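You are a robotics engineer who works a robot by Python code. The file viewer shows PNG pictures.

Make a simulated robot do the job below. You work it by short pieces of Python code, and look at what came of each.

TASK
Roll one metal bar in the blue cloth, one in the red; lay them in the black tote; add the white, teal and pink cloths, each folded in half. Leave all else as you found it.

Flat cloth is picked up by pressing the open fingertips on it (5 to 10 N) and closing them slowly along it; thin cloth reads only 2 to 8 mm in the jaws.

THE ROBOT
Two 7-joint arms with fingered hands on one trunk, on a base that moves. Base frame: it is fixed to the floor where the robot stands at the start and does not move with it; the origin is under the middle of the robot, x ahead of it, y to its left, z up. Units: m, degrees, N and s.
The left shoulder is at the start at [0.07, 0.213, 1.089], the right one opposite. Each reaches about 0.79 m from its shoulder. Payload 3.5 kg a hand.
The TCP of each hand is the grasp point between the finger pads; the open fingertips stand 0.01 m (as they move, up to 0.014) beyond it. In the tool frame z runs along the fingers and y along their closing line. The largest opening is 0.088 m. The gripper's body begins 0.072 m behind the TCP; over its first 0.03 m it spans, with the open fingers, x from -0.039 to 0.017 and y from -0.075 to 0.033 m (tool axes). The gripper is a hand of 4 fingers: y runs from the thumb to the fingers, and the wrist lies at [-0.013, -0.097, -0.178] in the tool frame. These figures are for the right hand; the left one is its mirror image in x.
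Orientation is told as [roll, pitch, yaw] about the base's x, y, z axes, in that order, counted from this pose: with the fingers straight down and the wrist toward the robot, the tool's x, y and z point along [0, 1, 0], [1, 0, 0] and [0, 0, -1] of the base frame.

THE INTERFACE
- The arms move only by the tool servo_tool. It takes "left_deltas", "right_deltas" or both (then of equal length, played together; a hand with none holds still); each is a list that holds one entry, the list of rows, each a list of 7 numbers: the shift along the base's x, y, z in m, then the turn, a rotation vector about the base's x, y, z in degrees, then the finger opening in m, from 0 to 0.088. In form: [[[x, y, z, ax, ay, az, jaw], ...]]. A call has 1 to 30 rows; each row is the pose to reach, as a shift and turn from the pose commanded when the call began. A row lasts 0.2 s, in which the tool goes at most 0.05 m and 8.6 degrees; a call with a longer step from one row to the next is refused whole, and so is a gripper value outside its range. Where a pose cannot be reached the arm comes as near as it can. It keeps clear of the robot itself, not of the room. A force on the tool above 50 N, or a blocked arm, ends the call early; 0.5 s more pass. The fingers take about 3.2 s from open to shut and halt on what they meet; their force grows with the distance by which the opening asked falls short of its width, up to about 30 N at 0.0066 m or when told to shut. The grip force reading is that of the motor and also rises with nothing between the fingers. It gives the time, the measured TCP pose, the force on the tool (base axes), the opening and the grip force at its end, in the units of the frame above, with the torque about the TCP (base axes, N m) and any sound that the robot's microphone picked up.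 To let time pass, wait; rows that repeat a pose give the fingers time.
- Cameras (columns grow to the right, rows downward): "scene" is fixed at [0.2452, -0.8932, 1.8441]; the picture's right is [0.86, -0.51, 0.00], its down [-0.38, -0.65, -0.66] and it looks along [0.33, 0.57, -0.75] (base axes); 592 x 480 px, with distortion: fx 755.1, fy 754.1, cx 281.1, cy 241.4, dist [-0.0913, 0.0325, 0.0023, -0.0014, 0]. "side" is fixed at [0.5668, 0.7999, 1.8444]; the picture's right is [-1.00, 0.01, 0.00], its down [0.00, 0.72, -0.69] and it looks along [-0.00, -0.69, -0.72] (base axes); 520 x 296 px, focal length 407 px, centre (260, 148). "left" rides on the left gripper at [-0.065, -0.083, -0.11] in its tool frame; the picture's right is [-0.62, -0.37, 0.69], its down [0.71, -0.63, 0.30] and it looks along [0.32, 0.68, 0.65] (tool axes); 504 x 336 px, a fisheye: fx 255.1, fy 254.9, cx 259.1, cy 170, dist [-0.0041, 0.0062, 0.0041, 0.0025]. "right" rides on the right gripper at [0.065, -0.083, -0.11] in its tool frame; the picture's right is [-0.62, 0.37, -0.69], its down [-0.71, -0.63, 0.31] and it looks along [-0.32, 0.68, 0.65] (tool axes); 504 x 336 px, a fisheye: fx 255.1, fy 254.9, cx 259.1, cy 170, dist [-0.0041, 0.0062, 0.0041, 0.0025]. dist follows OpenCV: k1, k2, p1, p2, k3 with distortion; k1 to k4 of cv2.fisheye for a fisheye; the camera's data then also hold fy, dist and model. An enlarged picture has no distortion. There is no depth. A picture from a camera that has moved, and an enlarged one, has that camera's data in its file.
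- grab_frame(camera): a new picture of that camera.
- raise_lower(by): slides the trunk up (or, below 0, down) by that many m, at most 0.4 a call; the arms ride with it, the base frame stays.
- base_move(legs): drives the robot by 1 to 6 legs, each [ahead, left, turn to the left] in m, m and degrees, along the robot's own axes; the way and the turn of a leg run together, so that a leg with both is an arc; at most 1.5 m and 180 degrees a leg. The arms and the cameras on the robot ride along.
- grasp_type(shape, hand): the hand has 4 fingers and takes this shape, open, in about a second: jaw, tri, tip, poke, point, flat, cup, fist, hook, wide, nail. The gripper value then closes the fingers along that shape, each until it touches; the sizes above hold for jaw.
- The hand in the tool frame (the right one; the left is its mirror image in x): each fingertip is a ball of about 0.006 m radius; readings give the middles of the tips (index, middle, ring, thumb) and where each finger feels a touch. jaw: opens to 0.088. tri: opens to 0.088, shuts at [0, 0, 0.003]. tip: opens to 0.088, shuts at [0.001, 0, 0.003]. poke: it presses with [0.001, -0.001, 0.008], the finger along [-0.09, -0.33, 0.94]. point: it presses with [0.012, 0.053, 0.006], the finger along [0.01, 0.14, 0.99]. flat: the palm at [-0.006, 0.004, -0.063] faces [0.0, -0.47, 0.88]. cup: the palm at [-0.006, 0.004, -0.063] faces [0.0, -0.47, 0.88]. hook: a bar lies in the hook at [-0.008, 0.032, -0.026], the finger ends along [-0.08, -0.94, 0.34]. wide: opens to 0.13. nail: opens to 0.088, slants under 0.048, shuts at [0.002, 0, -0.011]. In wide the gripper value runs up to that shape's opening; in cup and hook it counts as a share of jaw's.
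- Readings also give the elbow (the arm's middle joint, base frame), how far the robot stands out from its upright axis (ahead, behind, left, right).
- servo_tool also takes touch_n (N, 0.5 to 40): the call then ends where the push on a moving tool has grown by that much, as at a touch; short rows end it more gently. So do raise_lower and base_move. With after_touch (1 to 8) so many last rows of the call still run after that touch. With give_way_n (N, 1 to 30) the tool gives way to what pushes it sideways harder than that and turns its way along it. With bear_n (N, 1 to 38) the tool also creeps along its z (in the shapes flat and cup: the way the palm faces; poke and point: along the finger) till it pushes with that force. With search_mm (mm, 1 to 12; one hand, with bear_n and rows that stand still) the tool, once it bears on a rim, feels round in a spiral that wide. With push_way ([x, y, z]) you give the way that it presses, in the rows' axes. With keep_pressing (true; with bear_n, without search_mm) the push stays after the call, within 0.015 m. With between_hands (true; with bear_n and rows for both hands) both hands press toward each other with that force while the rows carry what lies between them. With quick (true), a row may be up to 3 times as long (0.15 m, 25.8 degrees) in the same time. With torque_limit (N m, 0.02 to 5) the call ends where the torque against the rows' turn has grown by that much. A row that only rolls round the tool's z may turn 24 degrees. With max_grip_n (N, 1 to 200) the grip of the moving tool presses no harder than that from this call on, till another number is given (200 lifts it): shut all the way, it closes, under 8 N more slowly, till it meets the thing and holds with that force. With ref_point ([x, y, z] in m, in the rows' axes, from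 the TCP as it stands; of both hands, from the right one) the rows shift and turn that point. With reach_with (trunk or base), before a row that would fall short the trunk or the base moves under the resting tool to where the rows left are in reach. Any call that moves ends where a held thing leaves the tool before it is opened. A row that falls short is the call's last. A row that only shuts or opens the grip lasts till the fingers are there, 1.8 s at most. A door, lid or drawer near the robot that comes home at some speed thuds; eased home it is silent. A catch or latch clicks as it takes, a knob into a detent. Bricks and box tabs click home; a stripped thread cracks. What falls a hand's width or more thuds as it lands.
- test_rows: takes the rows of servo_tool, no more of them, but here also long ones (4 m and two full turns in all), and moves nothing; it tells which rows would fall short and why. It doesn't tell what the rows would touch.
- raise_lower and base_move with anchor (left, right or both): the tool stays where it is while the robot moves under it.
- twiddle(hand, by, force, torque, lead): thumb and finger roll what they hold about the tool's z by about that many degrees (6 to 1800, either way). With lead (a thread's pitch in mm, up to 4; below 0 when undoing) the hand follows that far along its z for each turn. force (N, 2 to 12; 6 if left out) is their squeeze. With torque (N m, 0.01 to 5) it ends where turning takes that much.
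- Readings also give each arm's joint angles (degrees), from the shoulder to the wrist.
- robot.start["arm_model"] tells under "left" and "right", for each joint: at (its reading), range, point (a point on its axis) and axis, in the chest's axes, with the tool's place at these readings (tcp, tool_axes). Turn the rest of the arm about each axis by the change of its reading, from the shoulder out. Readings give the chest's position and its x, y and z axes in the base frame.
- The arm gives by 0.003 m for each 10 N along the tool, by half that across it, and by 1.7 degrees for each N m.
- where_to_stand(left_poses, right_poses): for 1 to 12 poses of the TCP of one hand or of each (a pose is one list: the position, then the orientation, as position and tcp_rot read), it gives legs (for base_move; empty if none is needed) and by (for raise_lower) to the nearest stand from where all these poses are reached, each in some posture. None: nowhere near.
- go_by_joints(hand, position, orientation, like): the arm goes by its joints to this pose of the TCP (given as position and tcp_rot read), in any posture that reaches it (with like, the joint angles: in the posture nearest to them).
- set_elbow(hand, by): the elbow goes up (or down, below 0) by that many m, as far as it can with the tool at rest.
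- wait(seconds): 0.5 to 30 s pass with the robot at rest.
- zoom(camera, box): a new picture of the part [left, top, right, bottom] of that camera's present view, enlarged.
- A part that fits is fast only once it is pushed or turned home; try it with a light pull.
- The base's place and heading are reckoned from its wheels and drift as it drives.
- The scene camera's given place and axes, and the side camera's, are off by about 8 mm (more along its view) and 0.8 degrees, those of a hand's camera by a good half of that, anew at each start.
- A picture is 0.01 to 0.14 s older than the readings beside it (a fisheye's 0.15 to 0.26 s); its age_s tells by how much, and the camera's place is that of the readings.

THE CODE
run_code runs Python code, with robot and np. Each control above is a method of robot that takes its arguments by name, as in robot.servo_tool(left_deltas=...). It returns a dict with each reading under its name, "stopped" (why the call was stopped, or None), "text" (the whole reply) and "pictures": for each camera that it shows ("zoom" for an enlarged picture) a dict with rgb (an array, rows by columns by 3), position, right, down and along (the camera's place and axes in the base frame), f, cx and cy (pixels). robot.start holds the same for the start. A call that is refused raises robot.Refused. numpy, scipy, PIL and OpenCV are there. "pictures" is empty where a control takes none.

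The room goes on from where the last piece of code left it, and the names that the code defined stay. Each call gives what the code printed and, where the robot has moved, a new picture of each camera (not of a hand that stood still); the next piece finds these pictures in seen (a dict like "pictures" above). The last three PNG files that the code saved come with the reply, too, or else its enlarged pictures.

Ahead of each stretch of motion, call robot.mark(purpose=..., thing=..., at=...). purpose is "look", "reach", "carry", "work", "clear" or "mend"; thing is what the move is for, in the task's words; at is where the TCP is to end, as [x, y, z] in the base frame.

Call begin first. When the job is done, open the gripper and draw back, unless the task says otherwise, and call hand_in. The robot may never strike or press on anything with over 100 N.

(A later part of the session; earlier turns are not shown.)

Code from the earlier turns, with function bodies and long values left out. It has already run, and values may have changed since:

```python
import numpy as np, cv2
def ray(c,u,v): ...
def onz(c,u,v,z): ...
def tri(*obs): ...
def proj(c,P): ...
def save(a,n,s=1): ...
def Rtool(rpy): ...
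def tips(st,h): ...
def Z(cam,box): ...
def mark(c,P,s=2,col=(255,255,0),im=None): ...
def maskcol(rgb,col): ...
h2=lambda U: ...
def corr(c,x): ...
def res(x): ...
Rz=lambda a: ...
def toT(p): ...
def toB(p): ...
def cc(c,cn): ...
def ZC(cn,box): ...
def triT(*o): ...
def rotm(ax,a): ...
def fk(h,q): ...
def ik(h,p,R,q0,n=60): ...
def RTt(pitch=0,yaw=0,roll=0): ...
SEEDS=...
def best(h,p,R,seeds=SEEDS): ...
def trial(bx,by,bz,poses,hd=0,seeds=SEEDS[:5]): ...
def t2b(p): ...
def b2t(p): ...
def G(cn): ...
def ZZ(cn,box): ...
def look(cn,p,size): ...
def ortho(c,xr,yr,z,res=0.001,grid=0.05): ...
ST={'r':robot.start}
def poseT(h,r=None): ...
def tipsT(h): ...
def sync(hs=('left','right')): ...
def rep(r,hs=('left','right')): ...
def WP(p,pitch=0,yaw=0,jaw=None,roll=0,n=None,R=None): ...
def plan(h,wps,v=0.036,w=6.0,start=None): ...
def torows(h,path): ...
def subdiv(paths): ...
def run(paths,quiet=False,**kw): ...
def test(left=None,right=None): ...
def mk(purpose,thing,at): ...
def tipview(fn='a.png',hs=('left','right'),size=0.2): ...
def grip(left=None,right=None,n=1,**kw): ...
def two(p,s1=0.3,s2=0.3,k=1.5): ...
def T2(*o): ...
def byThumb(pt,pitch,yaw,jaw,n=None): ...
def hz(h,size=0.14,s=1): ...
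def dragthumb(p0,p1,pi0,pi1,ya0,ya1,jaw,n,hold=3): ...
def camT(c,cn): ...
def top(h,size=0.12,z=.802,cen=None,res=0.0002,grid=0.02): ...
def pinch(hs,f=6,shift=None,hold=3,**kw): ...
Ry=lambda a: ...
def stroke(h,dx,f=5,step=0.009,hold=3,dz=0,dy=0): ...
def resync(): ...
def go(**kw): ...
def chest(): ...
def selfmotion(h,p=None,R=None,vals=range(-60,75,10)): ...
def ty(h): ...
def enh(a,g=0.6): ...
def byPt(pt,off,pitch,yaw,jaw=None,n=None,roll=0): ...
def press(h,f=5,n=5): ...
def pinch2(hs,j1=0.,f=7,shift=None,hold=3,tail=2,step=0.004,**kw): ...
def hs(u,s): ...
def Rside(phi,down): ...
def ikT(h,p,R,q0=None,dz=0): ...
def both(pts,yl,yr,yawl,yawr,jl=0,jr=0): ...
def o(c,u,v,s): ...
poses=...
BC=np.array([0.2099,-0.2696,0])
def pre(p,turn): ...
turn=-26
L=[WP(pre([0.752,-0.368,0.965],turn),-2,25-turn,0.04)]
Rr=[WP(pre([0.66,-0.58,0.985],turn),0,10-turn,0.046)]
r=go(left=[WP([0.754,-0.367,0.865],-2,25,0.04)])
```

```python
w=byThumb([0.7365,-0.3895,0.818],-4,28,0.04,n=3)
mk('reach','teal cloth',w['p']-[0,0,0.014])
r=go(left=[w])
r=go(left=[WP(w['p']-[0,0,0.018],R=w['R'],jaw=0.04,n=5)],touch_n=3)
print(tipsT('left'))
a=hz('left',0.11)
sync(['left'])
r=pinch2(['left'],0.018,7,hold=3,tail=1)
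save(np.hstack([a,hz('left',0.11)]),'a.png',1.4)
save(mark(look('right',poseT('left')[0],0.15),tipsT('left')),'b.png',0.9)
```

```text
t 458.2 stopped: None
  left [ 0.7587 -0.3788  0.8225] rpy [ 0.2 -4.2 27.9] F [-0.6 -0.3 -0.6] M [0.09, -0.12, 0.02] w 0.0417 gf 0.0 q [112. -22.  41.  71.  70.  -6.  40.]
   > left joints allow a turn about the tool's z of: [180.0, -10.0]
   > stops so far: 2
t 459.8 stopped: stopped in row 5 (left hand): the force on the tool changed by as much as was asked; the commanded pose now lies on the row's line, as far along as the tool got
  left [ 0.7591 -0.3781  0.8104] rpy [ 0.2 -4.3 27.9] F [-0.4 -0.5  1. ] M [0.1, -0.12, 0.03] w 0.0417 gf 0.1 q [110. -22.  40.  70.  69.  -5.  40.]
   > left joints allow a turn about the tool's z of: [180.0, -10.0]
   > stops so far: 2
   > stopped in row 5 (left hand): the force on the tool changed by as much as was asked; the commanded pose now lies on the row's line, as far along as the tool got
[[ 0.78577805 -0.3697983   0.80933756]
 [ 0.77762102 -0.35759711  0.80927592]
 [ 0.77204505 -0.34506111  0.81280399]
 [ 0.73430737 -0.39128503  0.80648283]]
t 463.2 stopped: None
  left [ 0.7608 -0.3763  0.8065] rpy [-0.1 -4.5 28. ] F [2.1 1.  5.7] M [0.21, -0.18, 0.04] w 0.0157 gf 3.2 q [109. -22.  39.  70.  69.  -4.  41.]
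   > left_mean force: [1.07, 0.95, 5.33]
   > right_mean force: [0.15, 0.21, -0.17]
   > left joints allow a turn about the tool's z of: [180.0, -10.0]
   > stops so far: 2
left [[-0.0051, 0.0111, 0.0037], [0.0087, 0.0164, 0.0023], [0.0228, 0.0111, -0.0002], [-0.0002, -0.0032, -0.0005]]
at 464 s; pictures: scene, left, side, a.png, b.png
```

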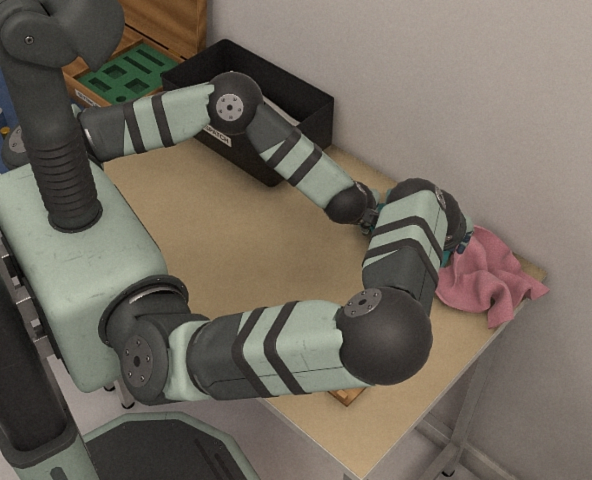

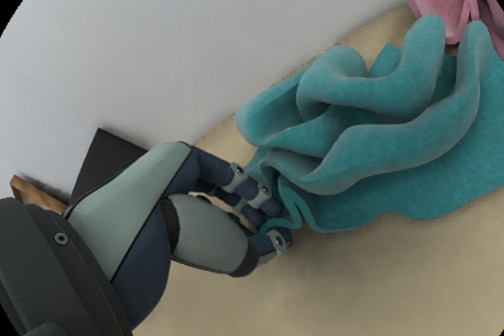

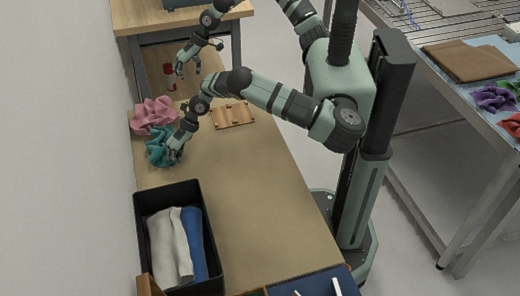

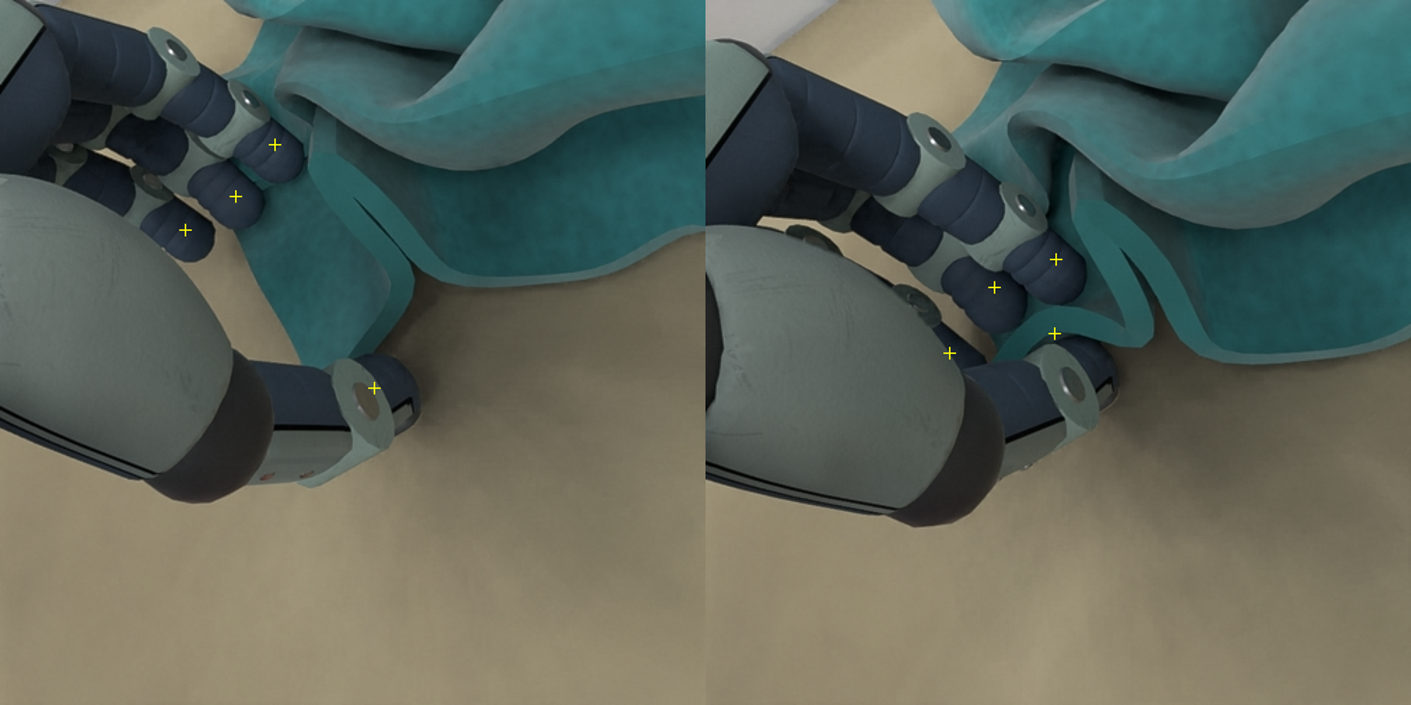

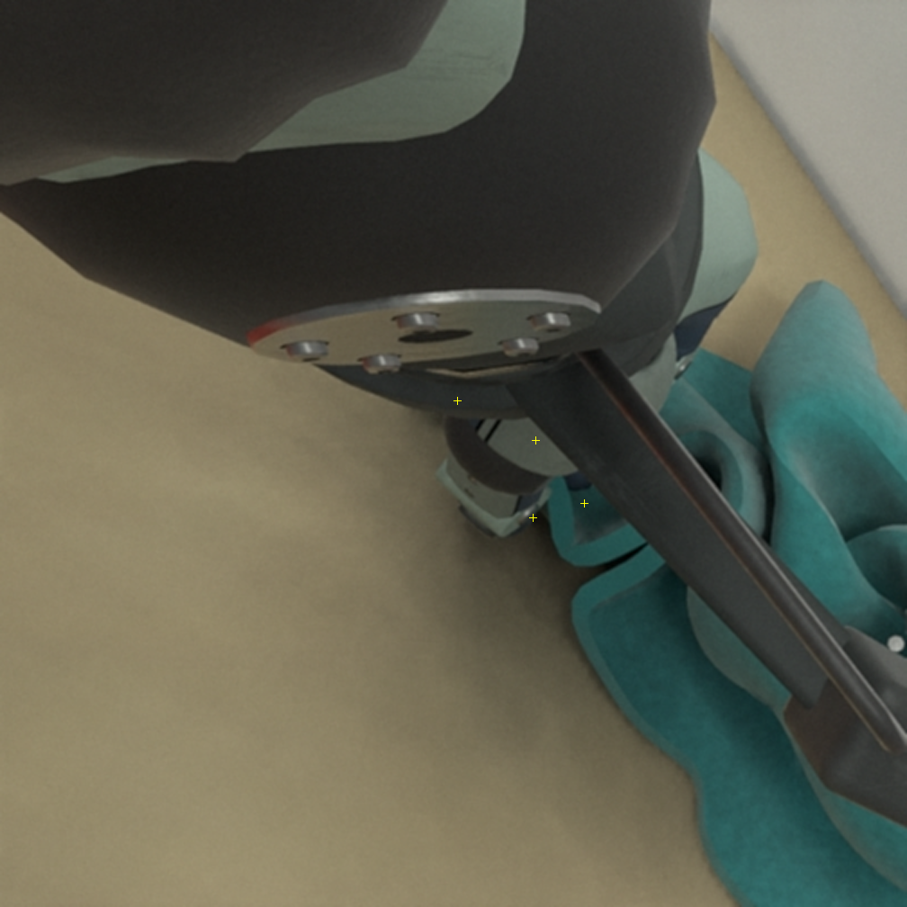

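```python
r=pinch2(['left'],0.0,7,hold=0,tail=3)
p=poseT('left')[0]
mk('work','teal cloth',[0.715,-0.33,0.845])
r=go(left=[WP(p+[-0.004,0.003,0.016],-4,27,0,n=2),WP([0.725,-0.335,0.845],-4,20,0,n=4)])
print(r['left_fingertips'])
save(hz('left',0.16),'a.png',1.7)
save(look('side',poseT('left')[0]+[0.03,-0.05,0],0.4)['rgb'],'b.png',2)
```

```text
t 466.2 stopped: None
  left [ 0.7617 -0.3769  0.8071] rpy [-0.3 -4.5 28. ] F [ 3.4 -0.1  6.7] M [0.16, -0.17, 0.02] w 0.0052 gf 30.1 q [109. -22.  39.  70.  69.  -4.  41.]
   > left_mean force: [2.16, 1.42, 7.12]
   > right_mean force: [0.21, 0.35, -0.04]
   > left joints allow a turn about the tool's z of: [180.0, -10.0]
   > stops so far: 2
left [[-0.0044, 0.0094, 0.0028], [0.0097, 0.0112, 0.0033], [0.0224, 0.0034, 0.0011], [-0.0002, -0.0006, -0.0012]]
t 468.0 stopped: None
  left [ 0.7229 -0.3363  0.8415] rpy [ 0.3 -3.7 20. ] F [-0.7 -0.2 -0.8] M [0.06, -0.13, 0.01] w 0.0032 gf 29.9 q [121. -11.  46.  97.  68.   3.  46.]
   > left joints allow a turn about the tool's z of: [280.0, -30.0]
   > stops so far: 2
[[-0.0061, 0.0085, 0.0031], [0.0103, 0.011, 0.0034], [0.0229, 0.0038, 0.0006], [-0.0015, -0.0007, 0.0]]
at 468 s; pictures: scene, left, side, a.png, b.png
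```

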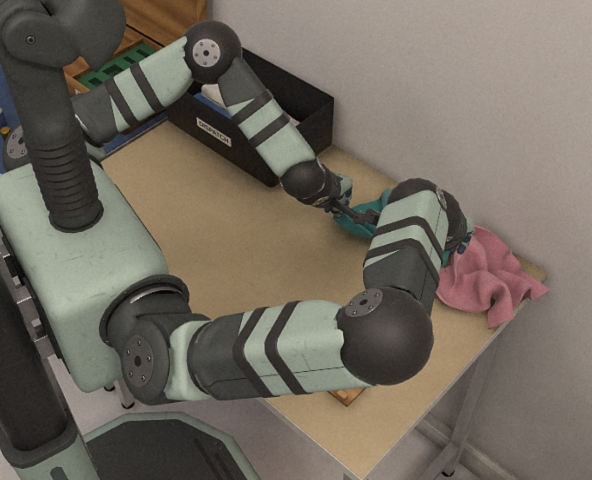

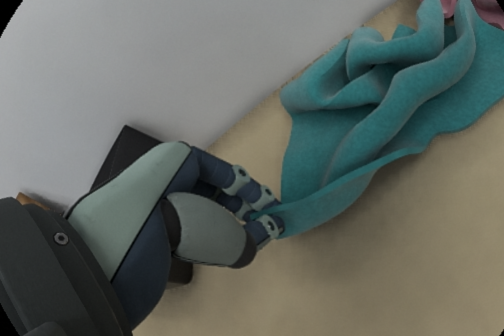

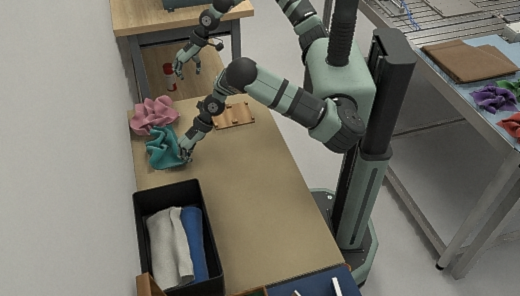

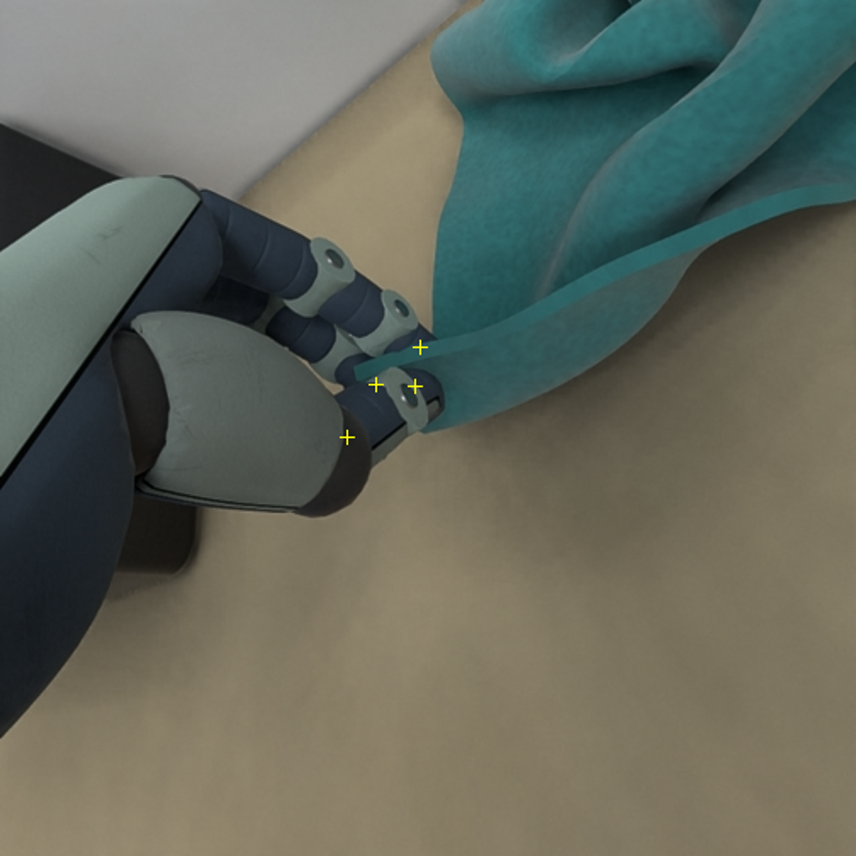

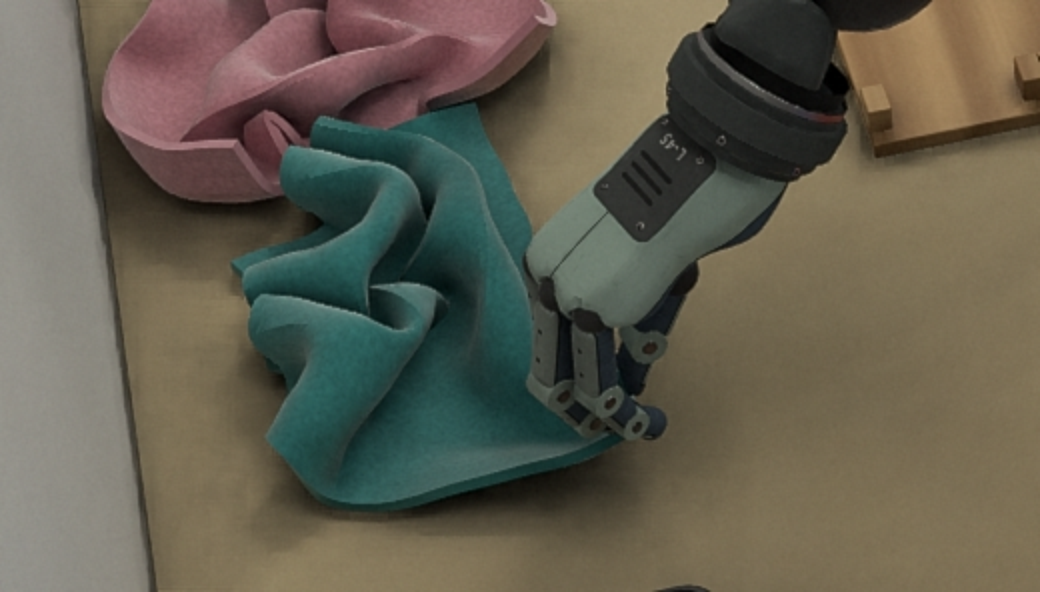

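```python
L=[WP([0.685,-0.26,0.842],-3,10,0,n=4),WP([0.66,-0.185,0.84],-2,0,0,n=4),WP([0.66,-0.185,0.84],-2,0,0,n=3)]
Rr=[WP([0.68,-0.53,0.96],-1,12,0.044,n=4),WP([0.715,-0.42,0.91],-2,15,0.042,n=4),WP([0.725,-0.39,0.87],-3,15,0.042,n=3)]
test(L,Rr)
mk('work','teal cloth',[0.66,-0.185,0.84])
r=go(left=L,right=Rr)
save(top('right',0.16,cen=[0.73,-0.375,0.8],z=0.803,res=0.00025),'a.png')
save(hz('right',0.2),'b.png',1.7)
save(look('side',[0.73,-0.3,0.82],0.45)['rgb'],'c.png',2)
```

```text
test 11 rows: every row is in reach
left fingertips at the last pose, as now bent (base frame): [[0.693, 0.005, 0.833], [0.691, 0.022, 0.833], [0.68, 0.032, 0.836], [0.684, 0.008, 0.836]]
right fingertips at the last pose, as now bent (base frame): [[0.828, -0.149, 0.868], [0.835, -0.162, 0.868], [0.842, -0.173, 0.871], [0.781, -0.183, 0.866]]
t 471.2 stopped: None
  left [ 0.66   -0.1839  0.8395] rpy [ 0.1 -1.4  0.2] F [-0.5 -0.6 -0.6] M [0.07, -0.13, 0.05] w 0.003 gf 30.1 q [131.  19.  36. 139.  56.  32.  31.]
  right [ 0.725  -0.3893  0.8704] rpy [-0.1 -3.  14.9] F [-0.1 -0.2  0.4] M [0.0, 0.03, 0.01] w 0.0432 gf 0.0 q [121.  12.  50. 104.  33.  14. -28.]
   > left joints allow a turn about the tool's z of: [210.0, -200.0]
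   > right joints allow a turn about the tool's z of: [80.0, -150.0]
   > stops so far: 2
at 471 s; pictures: scene, right, left, side, a.png, b.png, c.png
```

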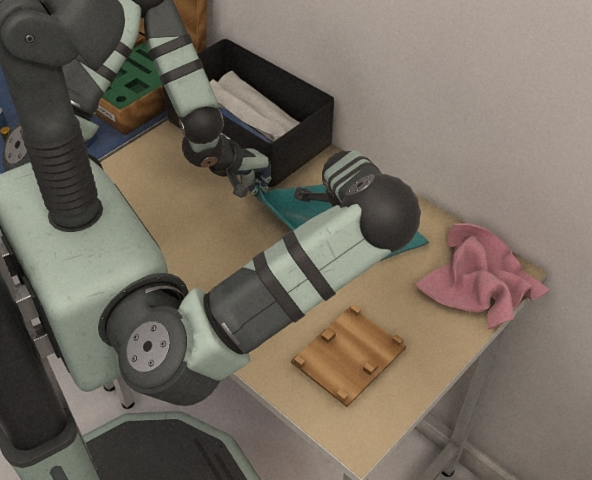

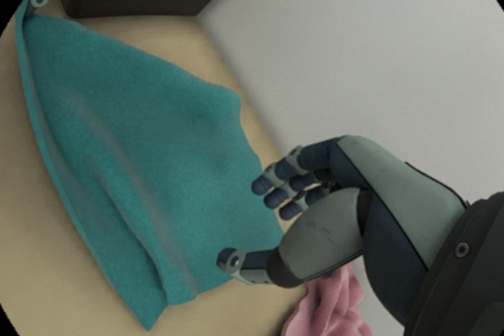

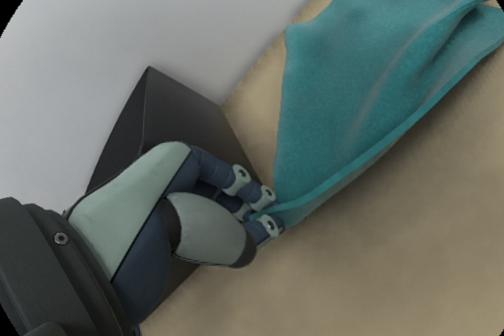

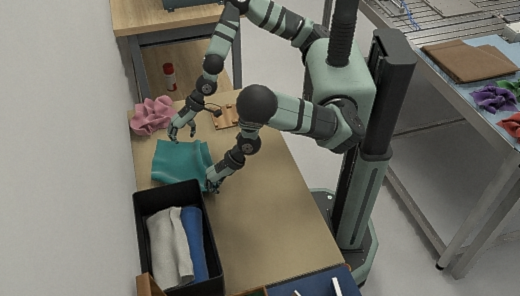

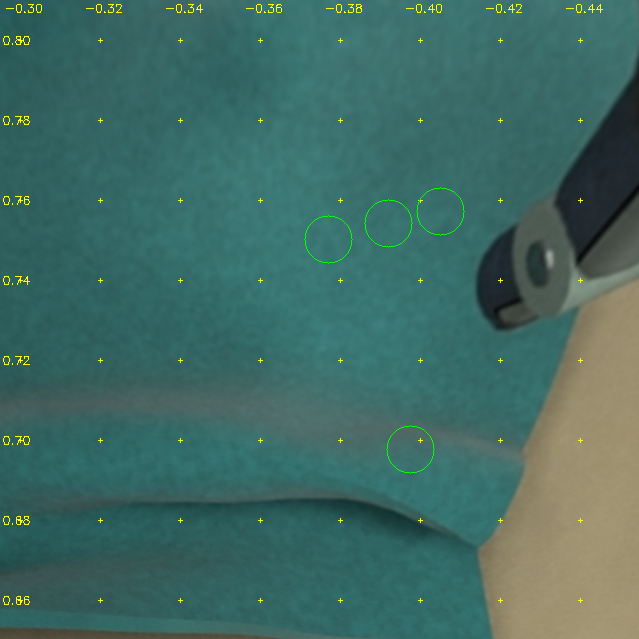

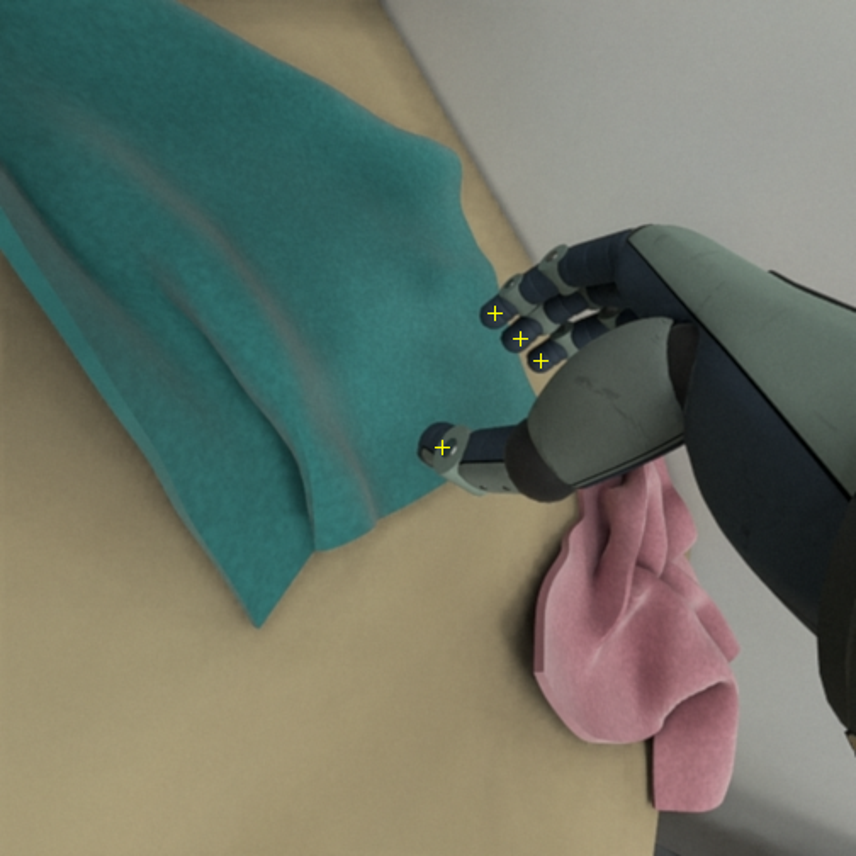

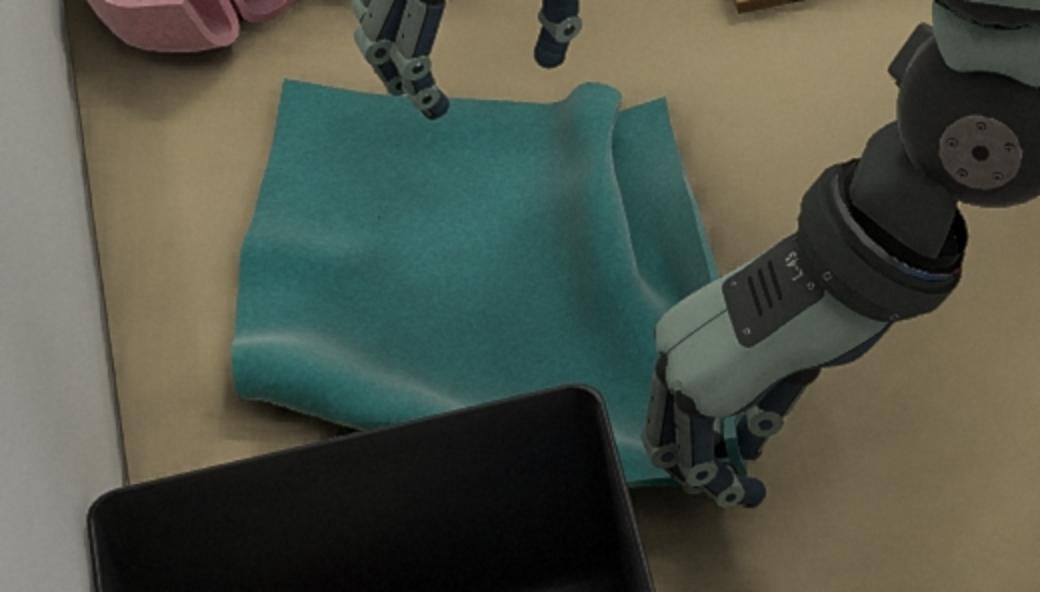

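```python
c1=look('right',[0.665,-0.41,0.8],0.14);c2=look('side',[0.665,-0.41,0.8],0.22);c3=look('left',[0.665,-0.41,0.8],0.14)
save(np.hstack([ortho(c1,[0.61,0.73],[-0.46,-0.34],0.802,res=0.0002,grid=0.02)[:599,:599],ortho(c2,[0.61,0.73],[-0.46,-0.34],0.802,res=0.0002,grid=0.02)[:599,:599]]),'a.png')
save(c3['rgb'],'b.png',1.7)
```

```text
at 471 s; pictures: a.png, b.png
```

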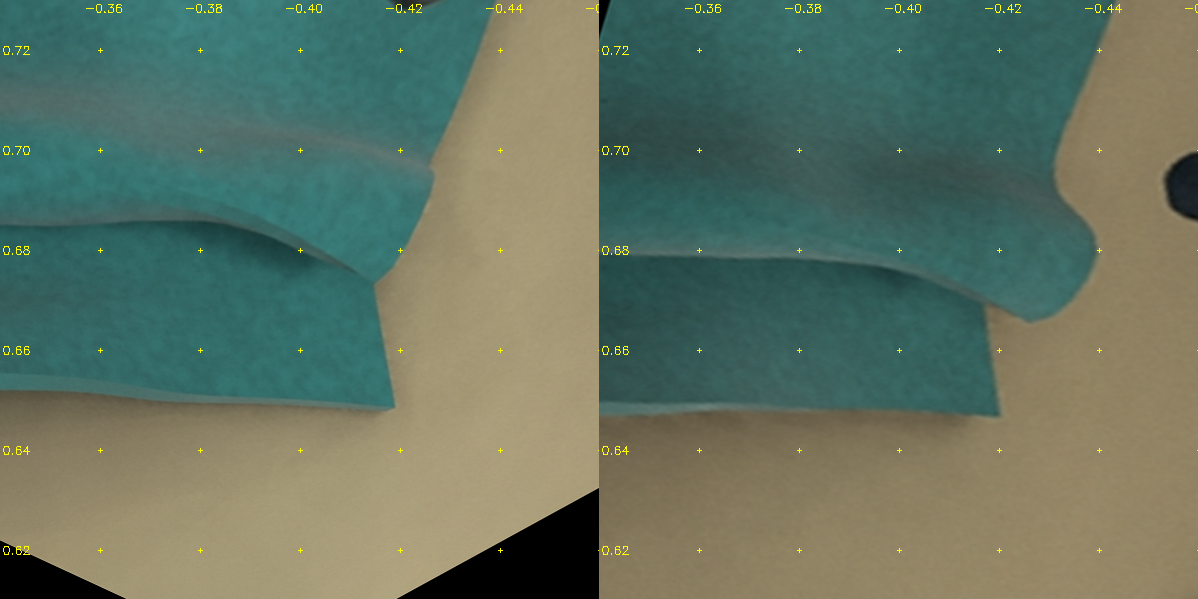

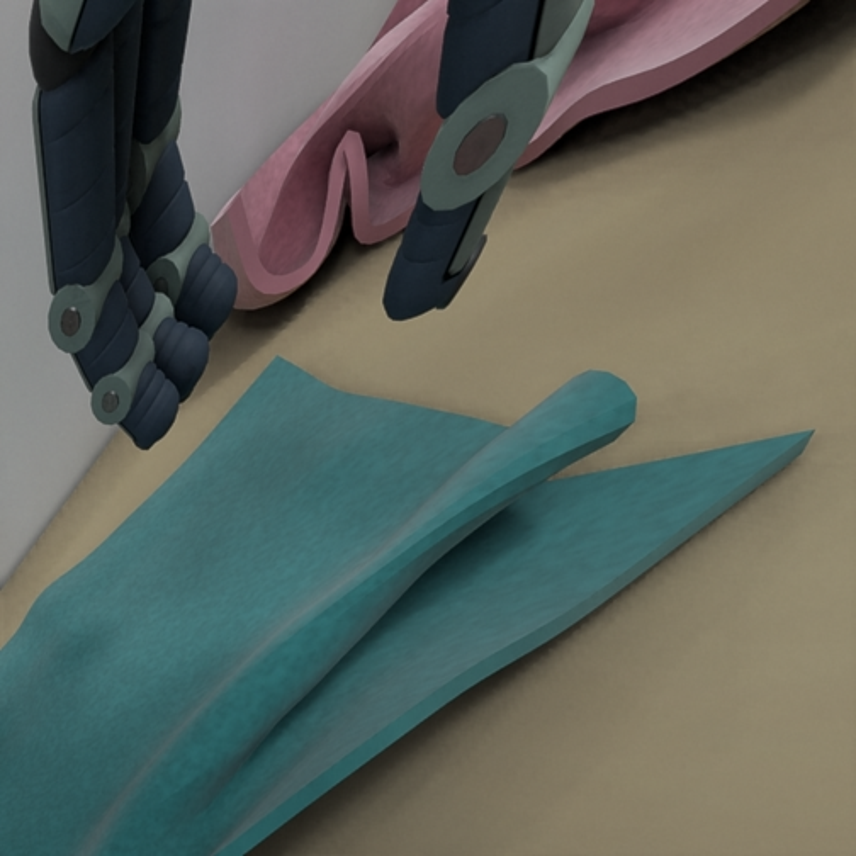

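```python
Pg=np.array([0.6645,-0.4035,0.8165])
mk('reach','teal cloth',Pg)
r=go(right=[WP([0.66,-0.40,0.852],-4,6,0.037,n=3),WP(Pg+[-0.026,-0.001,0.006],-4,3,0.036,n=3),WP(Pg+[-0.015,-0.001,0.0],-4,3,0.036,n=2),WP(Pg,-4,3,0.036,n=2)])
print(tipsT('right'))
save(hz('right',0.11),'a.png',1.7)
save(look('left',[0.665,-0.41,0.8],0.14)['rgb'],'b.png',1.7)
```

```text
t 473.8 stopped: None
  right [ 0.6644 -0.4032  0.8169] rpy [ 0.2 -4.   3.3] F [-0.2 -0.   0.3] M [0.0, 0.02, 0.0] w 0.0368 gf 0.0 q [117.  10.  48. 118.  41.  33.  -7.]
   > right joints allow a turn about the tool's z of: [80.0, -180.0]
   > stops so far: 2
[[ 0.68745856 -0.39697135  0.81574225]
 [ 0.68877621 -0.41121939  0.81582709]
 [ 0.69073556 -0.42443367  0.8173678 ]
 [ 0.63960348 -0.40474103  0.81295414]]
at 474 s; pictures: scene, right, side, a.png, b.png
```

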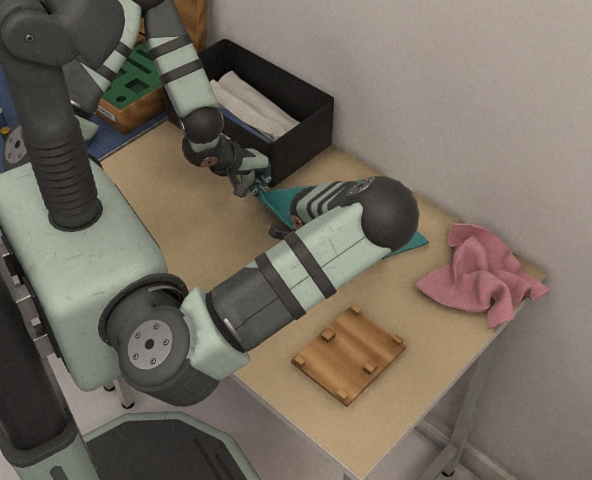

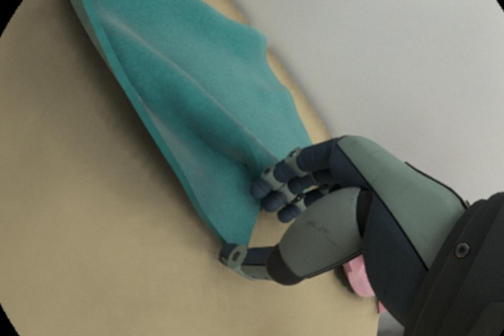

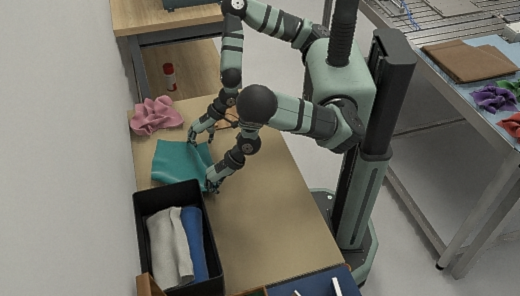

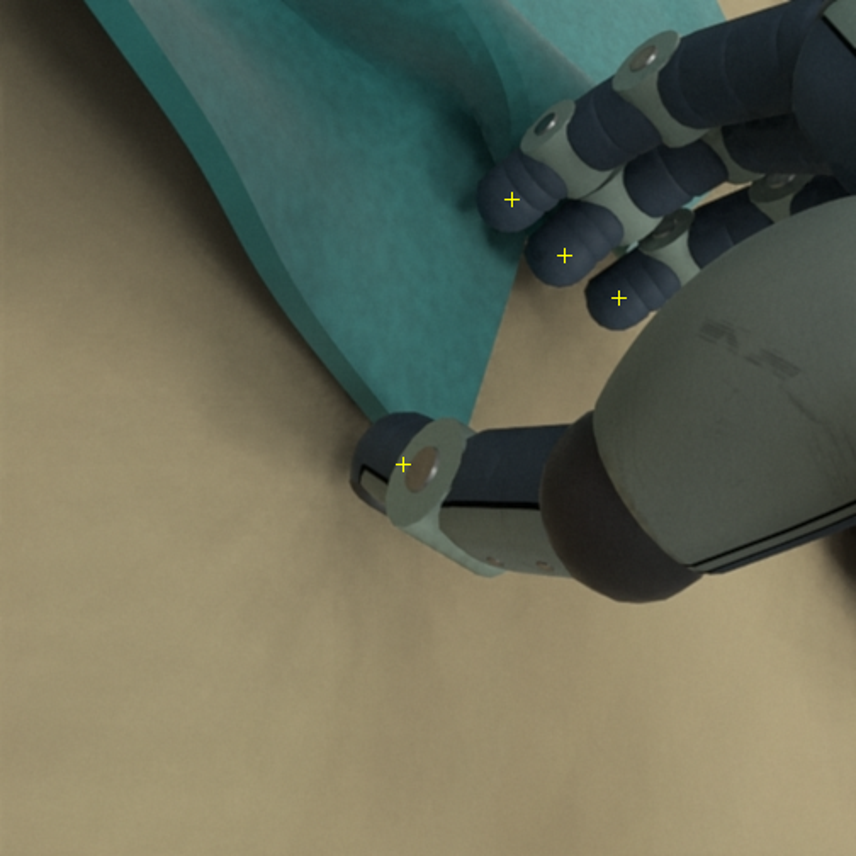

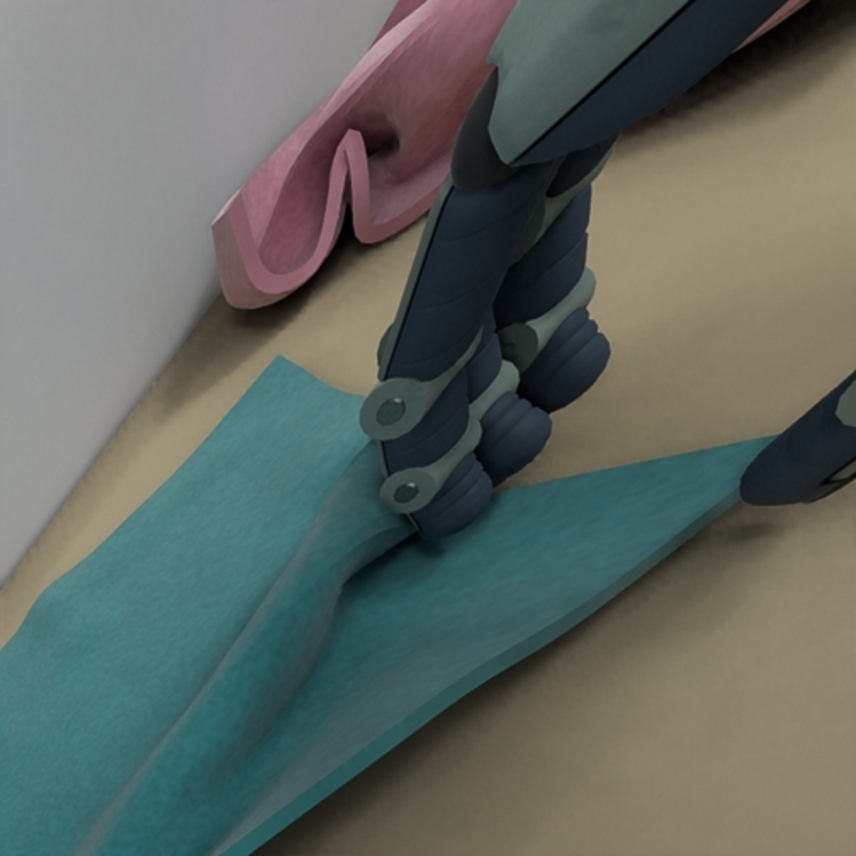

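```python
r=go(right=[WP(Pg+[0.0,0.0055,-0.002],-4,5,0.036,n=2),WP(Pg+[0.0,0.0055,-0.008],-4,5,0.036,n=3)],touch_n=3)
sync(['right'])
r=pinch2(['right'],0.016,7,hold=3,tail=1)
save(hz('right',0.11),'a.png',1.7)
save(look('left',[0.665,-0.41,0.8],0.14)['rgb'],'b.png',1.7)
```

```text
t 475.4 stopped: stopped in row 5 (right hand): the force on the tool changed by as much as was asked; the commanded pose now lies on the row's line, as far along as the tool got
  right [ 0.6636 -0.3972  0.8118] rpy [ 0.2 -3.9  5. ] F [ 0.4 -0.1  1. ] M [-0.02, 0.05, 0.0] w 0.0368 gf 0.1 q [116.  10.  48. 117.  40.  33.  -9.]
   > right joints allow a turn about the tool's z of: [80.0, -180.0]
   > stops so far: 2
   > stopped in row 5 (right hand): the force on the tool changed by as much as was asked; the commanded pose now lies on the row's line, as far along as the tool got
t 478.1 stopped: None
  right [ 0.6654 -0.3966  0.8102] rpy [ 0.3 -4.4  5. ] F [2.8 0.6 6.7] M [0.04, 0.0, 0.02] w 0.0123 gf 4.6 q [116.  10.  47. 117.  39.  34. -10.]
   > left_mean force: [-0.14, -0.85, -0.57]
   > right_mean force: [0.61, -0.04, 5.61]
   > right joints allow a turn about the tool's z of: [80.0, -180.0]
   > stops so far: 2
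right [[0.0049, 0.0142, 0.0032], [-0.0087, 0.0108, 0.0017], [-0.0234, 0.0097, -0.0005], [0.0013, 0.0, -0.0009]]
at 479 s; pictures: scene, right, side, a.png, b.png
```

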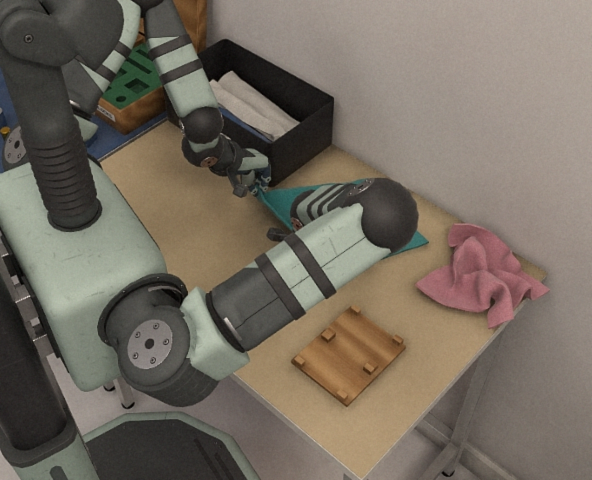

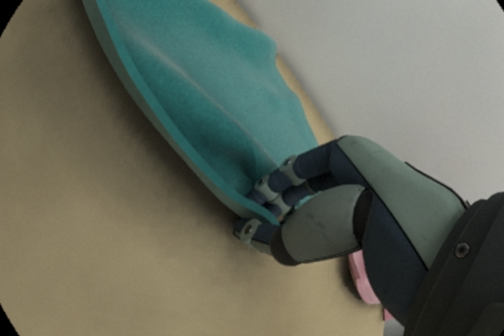

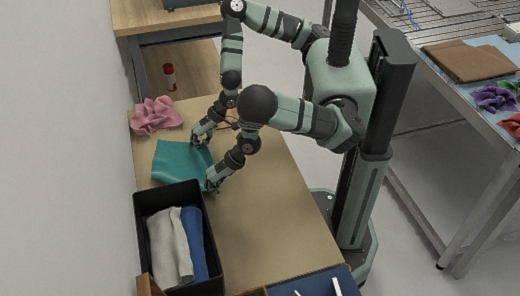

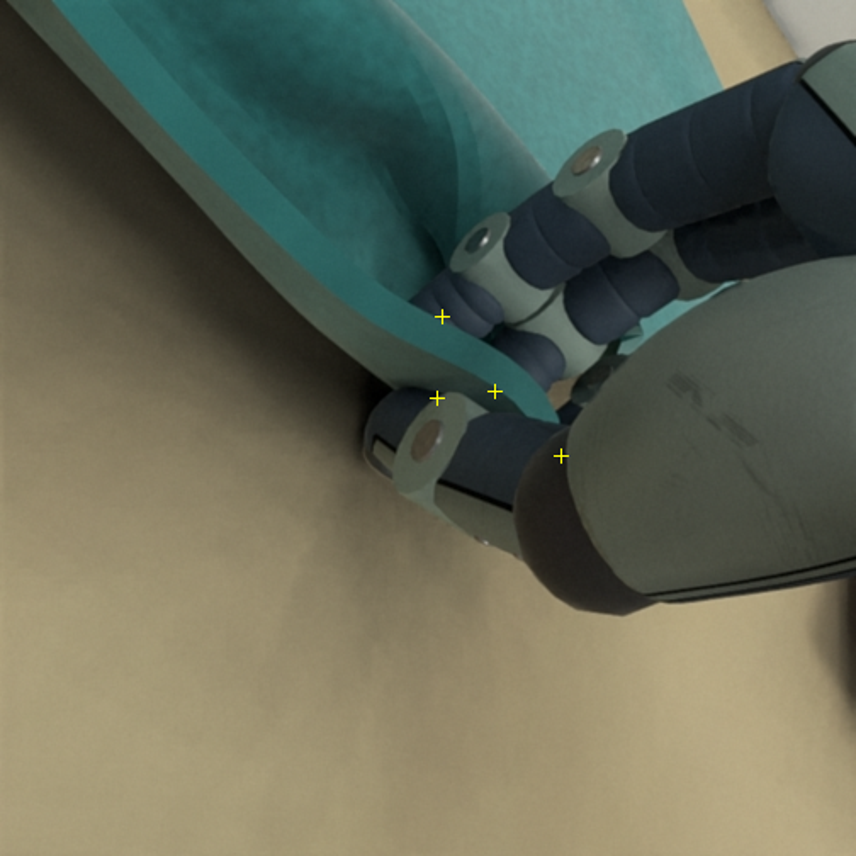

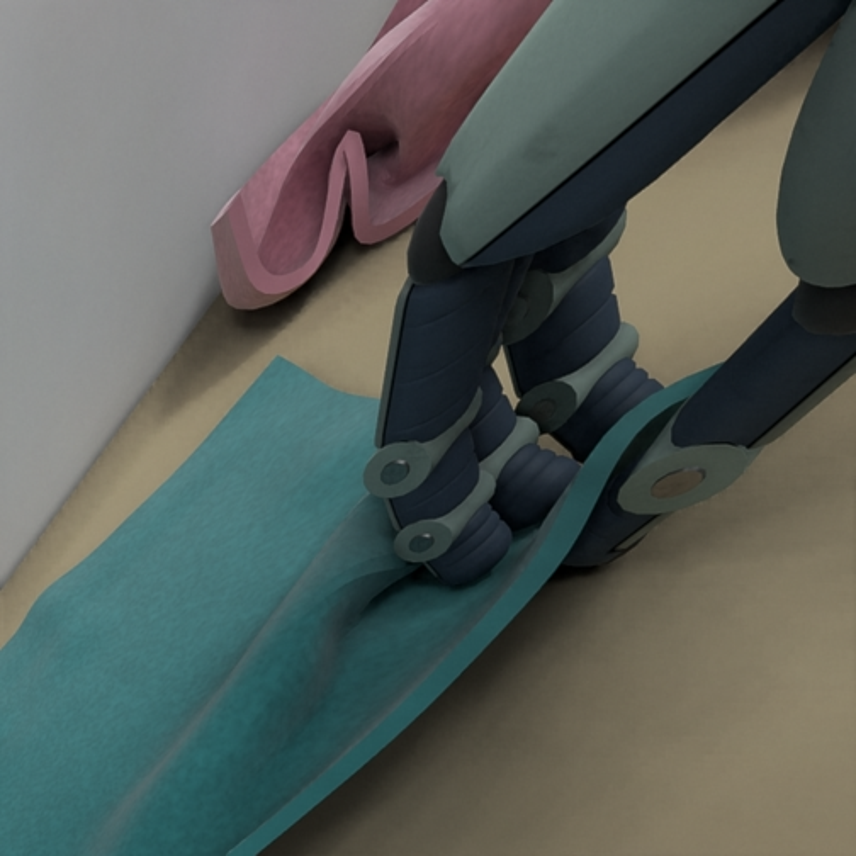

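```python
r=pinch2(['right'],0.0,7,hold=0,tail=3)
L=[WP([0.662,-0.184,0.87],-2,0,0,n=3),WP([0.69,-0.183,1.02],-7,-6,0,n=5),WP([0.715,-0.172,1.195],-14,-15,0,n=6)]
Rr=[WP([0.667,-0.397,0.865],-4,5,0,n=3),WP([0.685,-0.395,1.02],-7,3,0,n=5),WP([0.69,-0.383,1.195],-14,-3,0,n=6)]
test(L,Rr)
mk('work','teal cloth',[0.69,-0.383,1.195])
r=go(left=L,right=Rr)
print(r['left_fingertips'],r['right_fingertips'])
P=np.array([0.70,-0.28,1.07])
save(look('side',P,0.6)['rgb'],'a.png',2);save(look('scene',P,0.55)['rgb'],'b.png',1.5)
```

```text
t 480.5 stopped: None
  right [ 0.6659 -0.395   0.8102] rpy [ 0.4 -4.5  5.1] F [3.3 1.9 7.6] M [0.04, -0.06, 0.0] w 0.0064 gf 29.6 q [116.  10.  47. 117.  39.  34. -10.]
   > left_mean force: [-0.35, -0.94, -0.52]
   > right_mean force: [2.64, 2.21, 6.75]
   > right joints allow a turn about the tool's z of: [80.0, -180.0]
   > stops so far: 2
right [[0.0031, 0.012, 0.0022], [-0.0096, 0.0086, 0.002], [-0.0225, 0.0056, 0.0], [0.0003, 0.0031, -0.0014]]
test 14 rows: every row is in reach
left fingertips at the last pose, as now bent (base frame): [[0.742, 0.033, 1.193], [0.745, 0.049, 1.193], [0.736, 0.062, 1.195], [0.734, 0.038, 1.195]]
right fingertips at the last pose, as now bent (base frame): [[0.781, -0.168, 1.19], [0.78, -0.182, 1.191], [0.781, -0.196, 1.192], [0.772, -0.173, 1.192]]
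t 484.7 stopped: None
  left [ 0.7139 -0.171   1.1946] rpy [  0.1 -13.3 -14.5] F [-0.8 -1.2 -0.8] M [0.02, -0.13, 0.08] w 0.003 gf 29.9 q [168.  42.  57. 111.  70. -15. -25.]
  right [ 0.6882 -0.3863  1.19  ] rpy [ -0.4 -13.7  -3.1] F [0.4 0.9 0.2] M [-0.04, 0.09, 0.02] w 0.0052 gf 30.4 q [158.  12.  66.  96.  60. -16. -11.]
   > left joints allow a turn about the tool's z of: [160.0, -90.0]
   > right joints allow a turn about the tool's z of: [50.0, -140.0]
   > stops so far: 2
[[-0.0058, 0.0071, 0.0026], [0.0104, 0.0106, 0.003], [0.0229, 0.0038, 0.0006], [-0.0015, -0.0007, 0.0]] [[0.004, 0.0112, 0.0022], [-0.0089, 0.0072, 0.0024], [-0.0229, 0.0052, 0.0002], [0.0, 0.0026, -0.0009]]
at 486 s; pictures: scene, right, left, side, a.png, b.png
```

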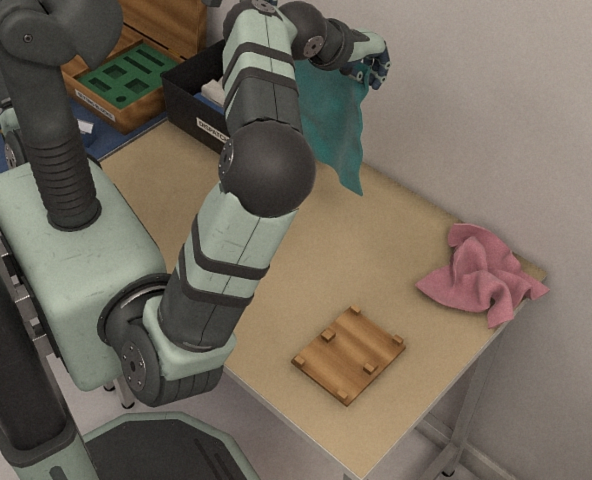

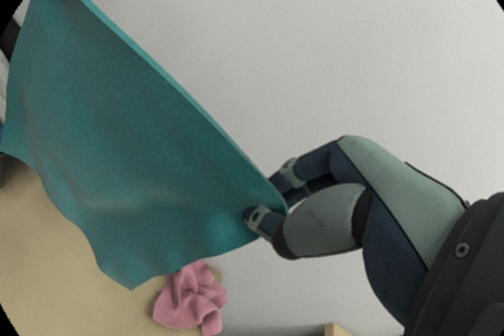

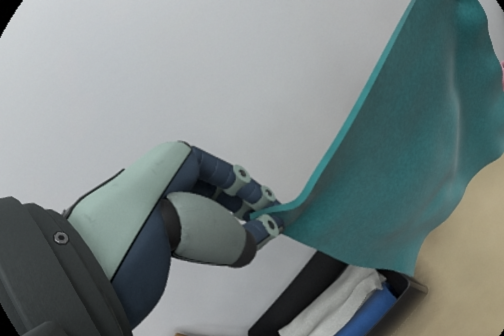

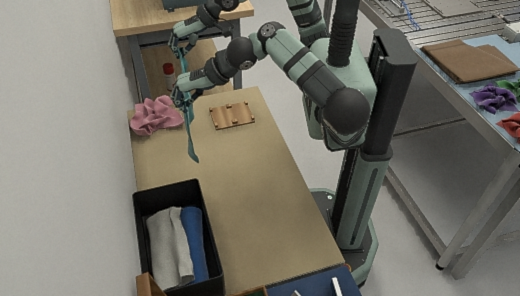

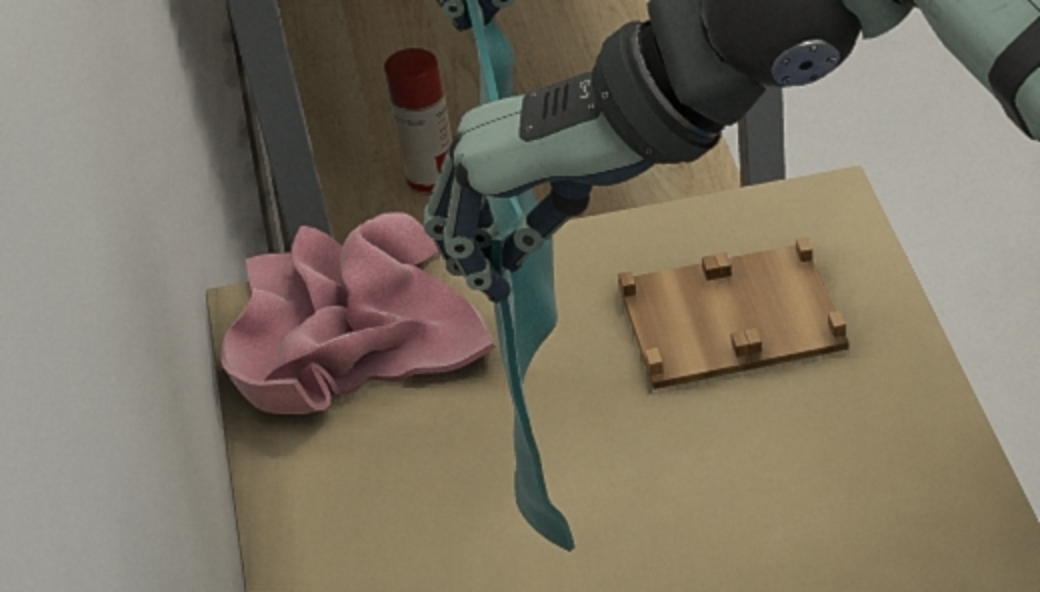

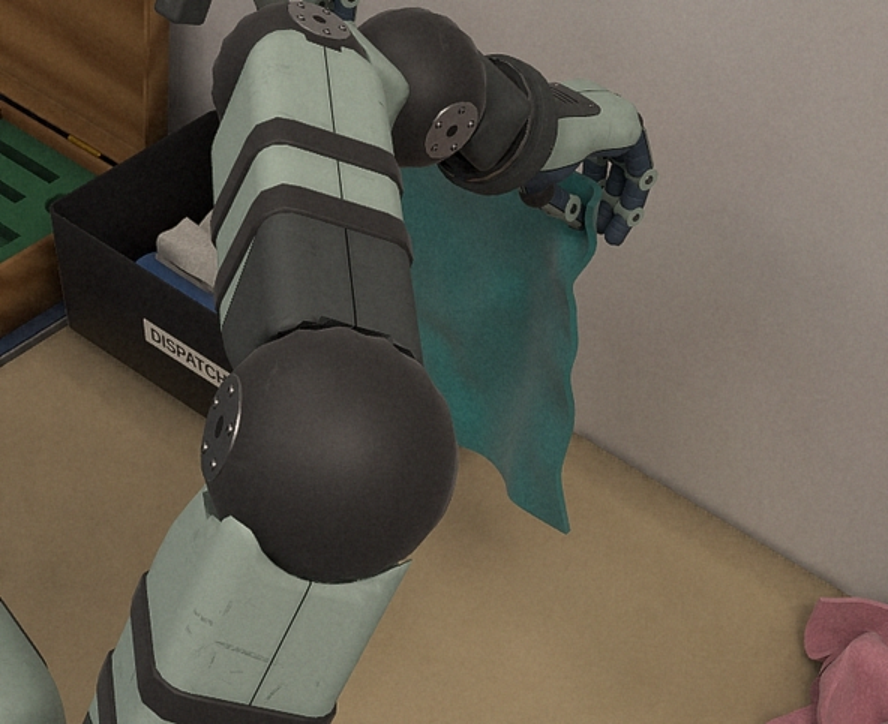

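```python
c2=look('side',P,0.6);c4=look('scene',P,0.55);c3=G('left');c1=G('right')
print('C',tri((c3,413,278),o(c2,573,549,2)))
print('D',tri((c1,131,289),o(c4,567,532,1.5)))
print(poseT('left')[0],poseT('right')[0])
save(look('left',[0.70,-0.2,0.98],0.25)['rgb'],'a.png',1.5)
```

```text
C (array([ 0.7055, -0.1756,  0.9743]), [0.0037, 0.0037])
D (array([ 0.6819, -0.4073,  0.9695]), [0.0045, 0.0045])
[ 0.71393054 -0.17100944  1.1946    ] [ 0.68823338 -0.38627578  1.19      ]
at 488 s; pictures: a.png
```

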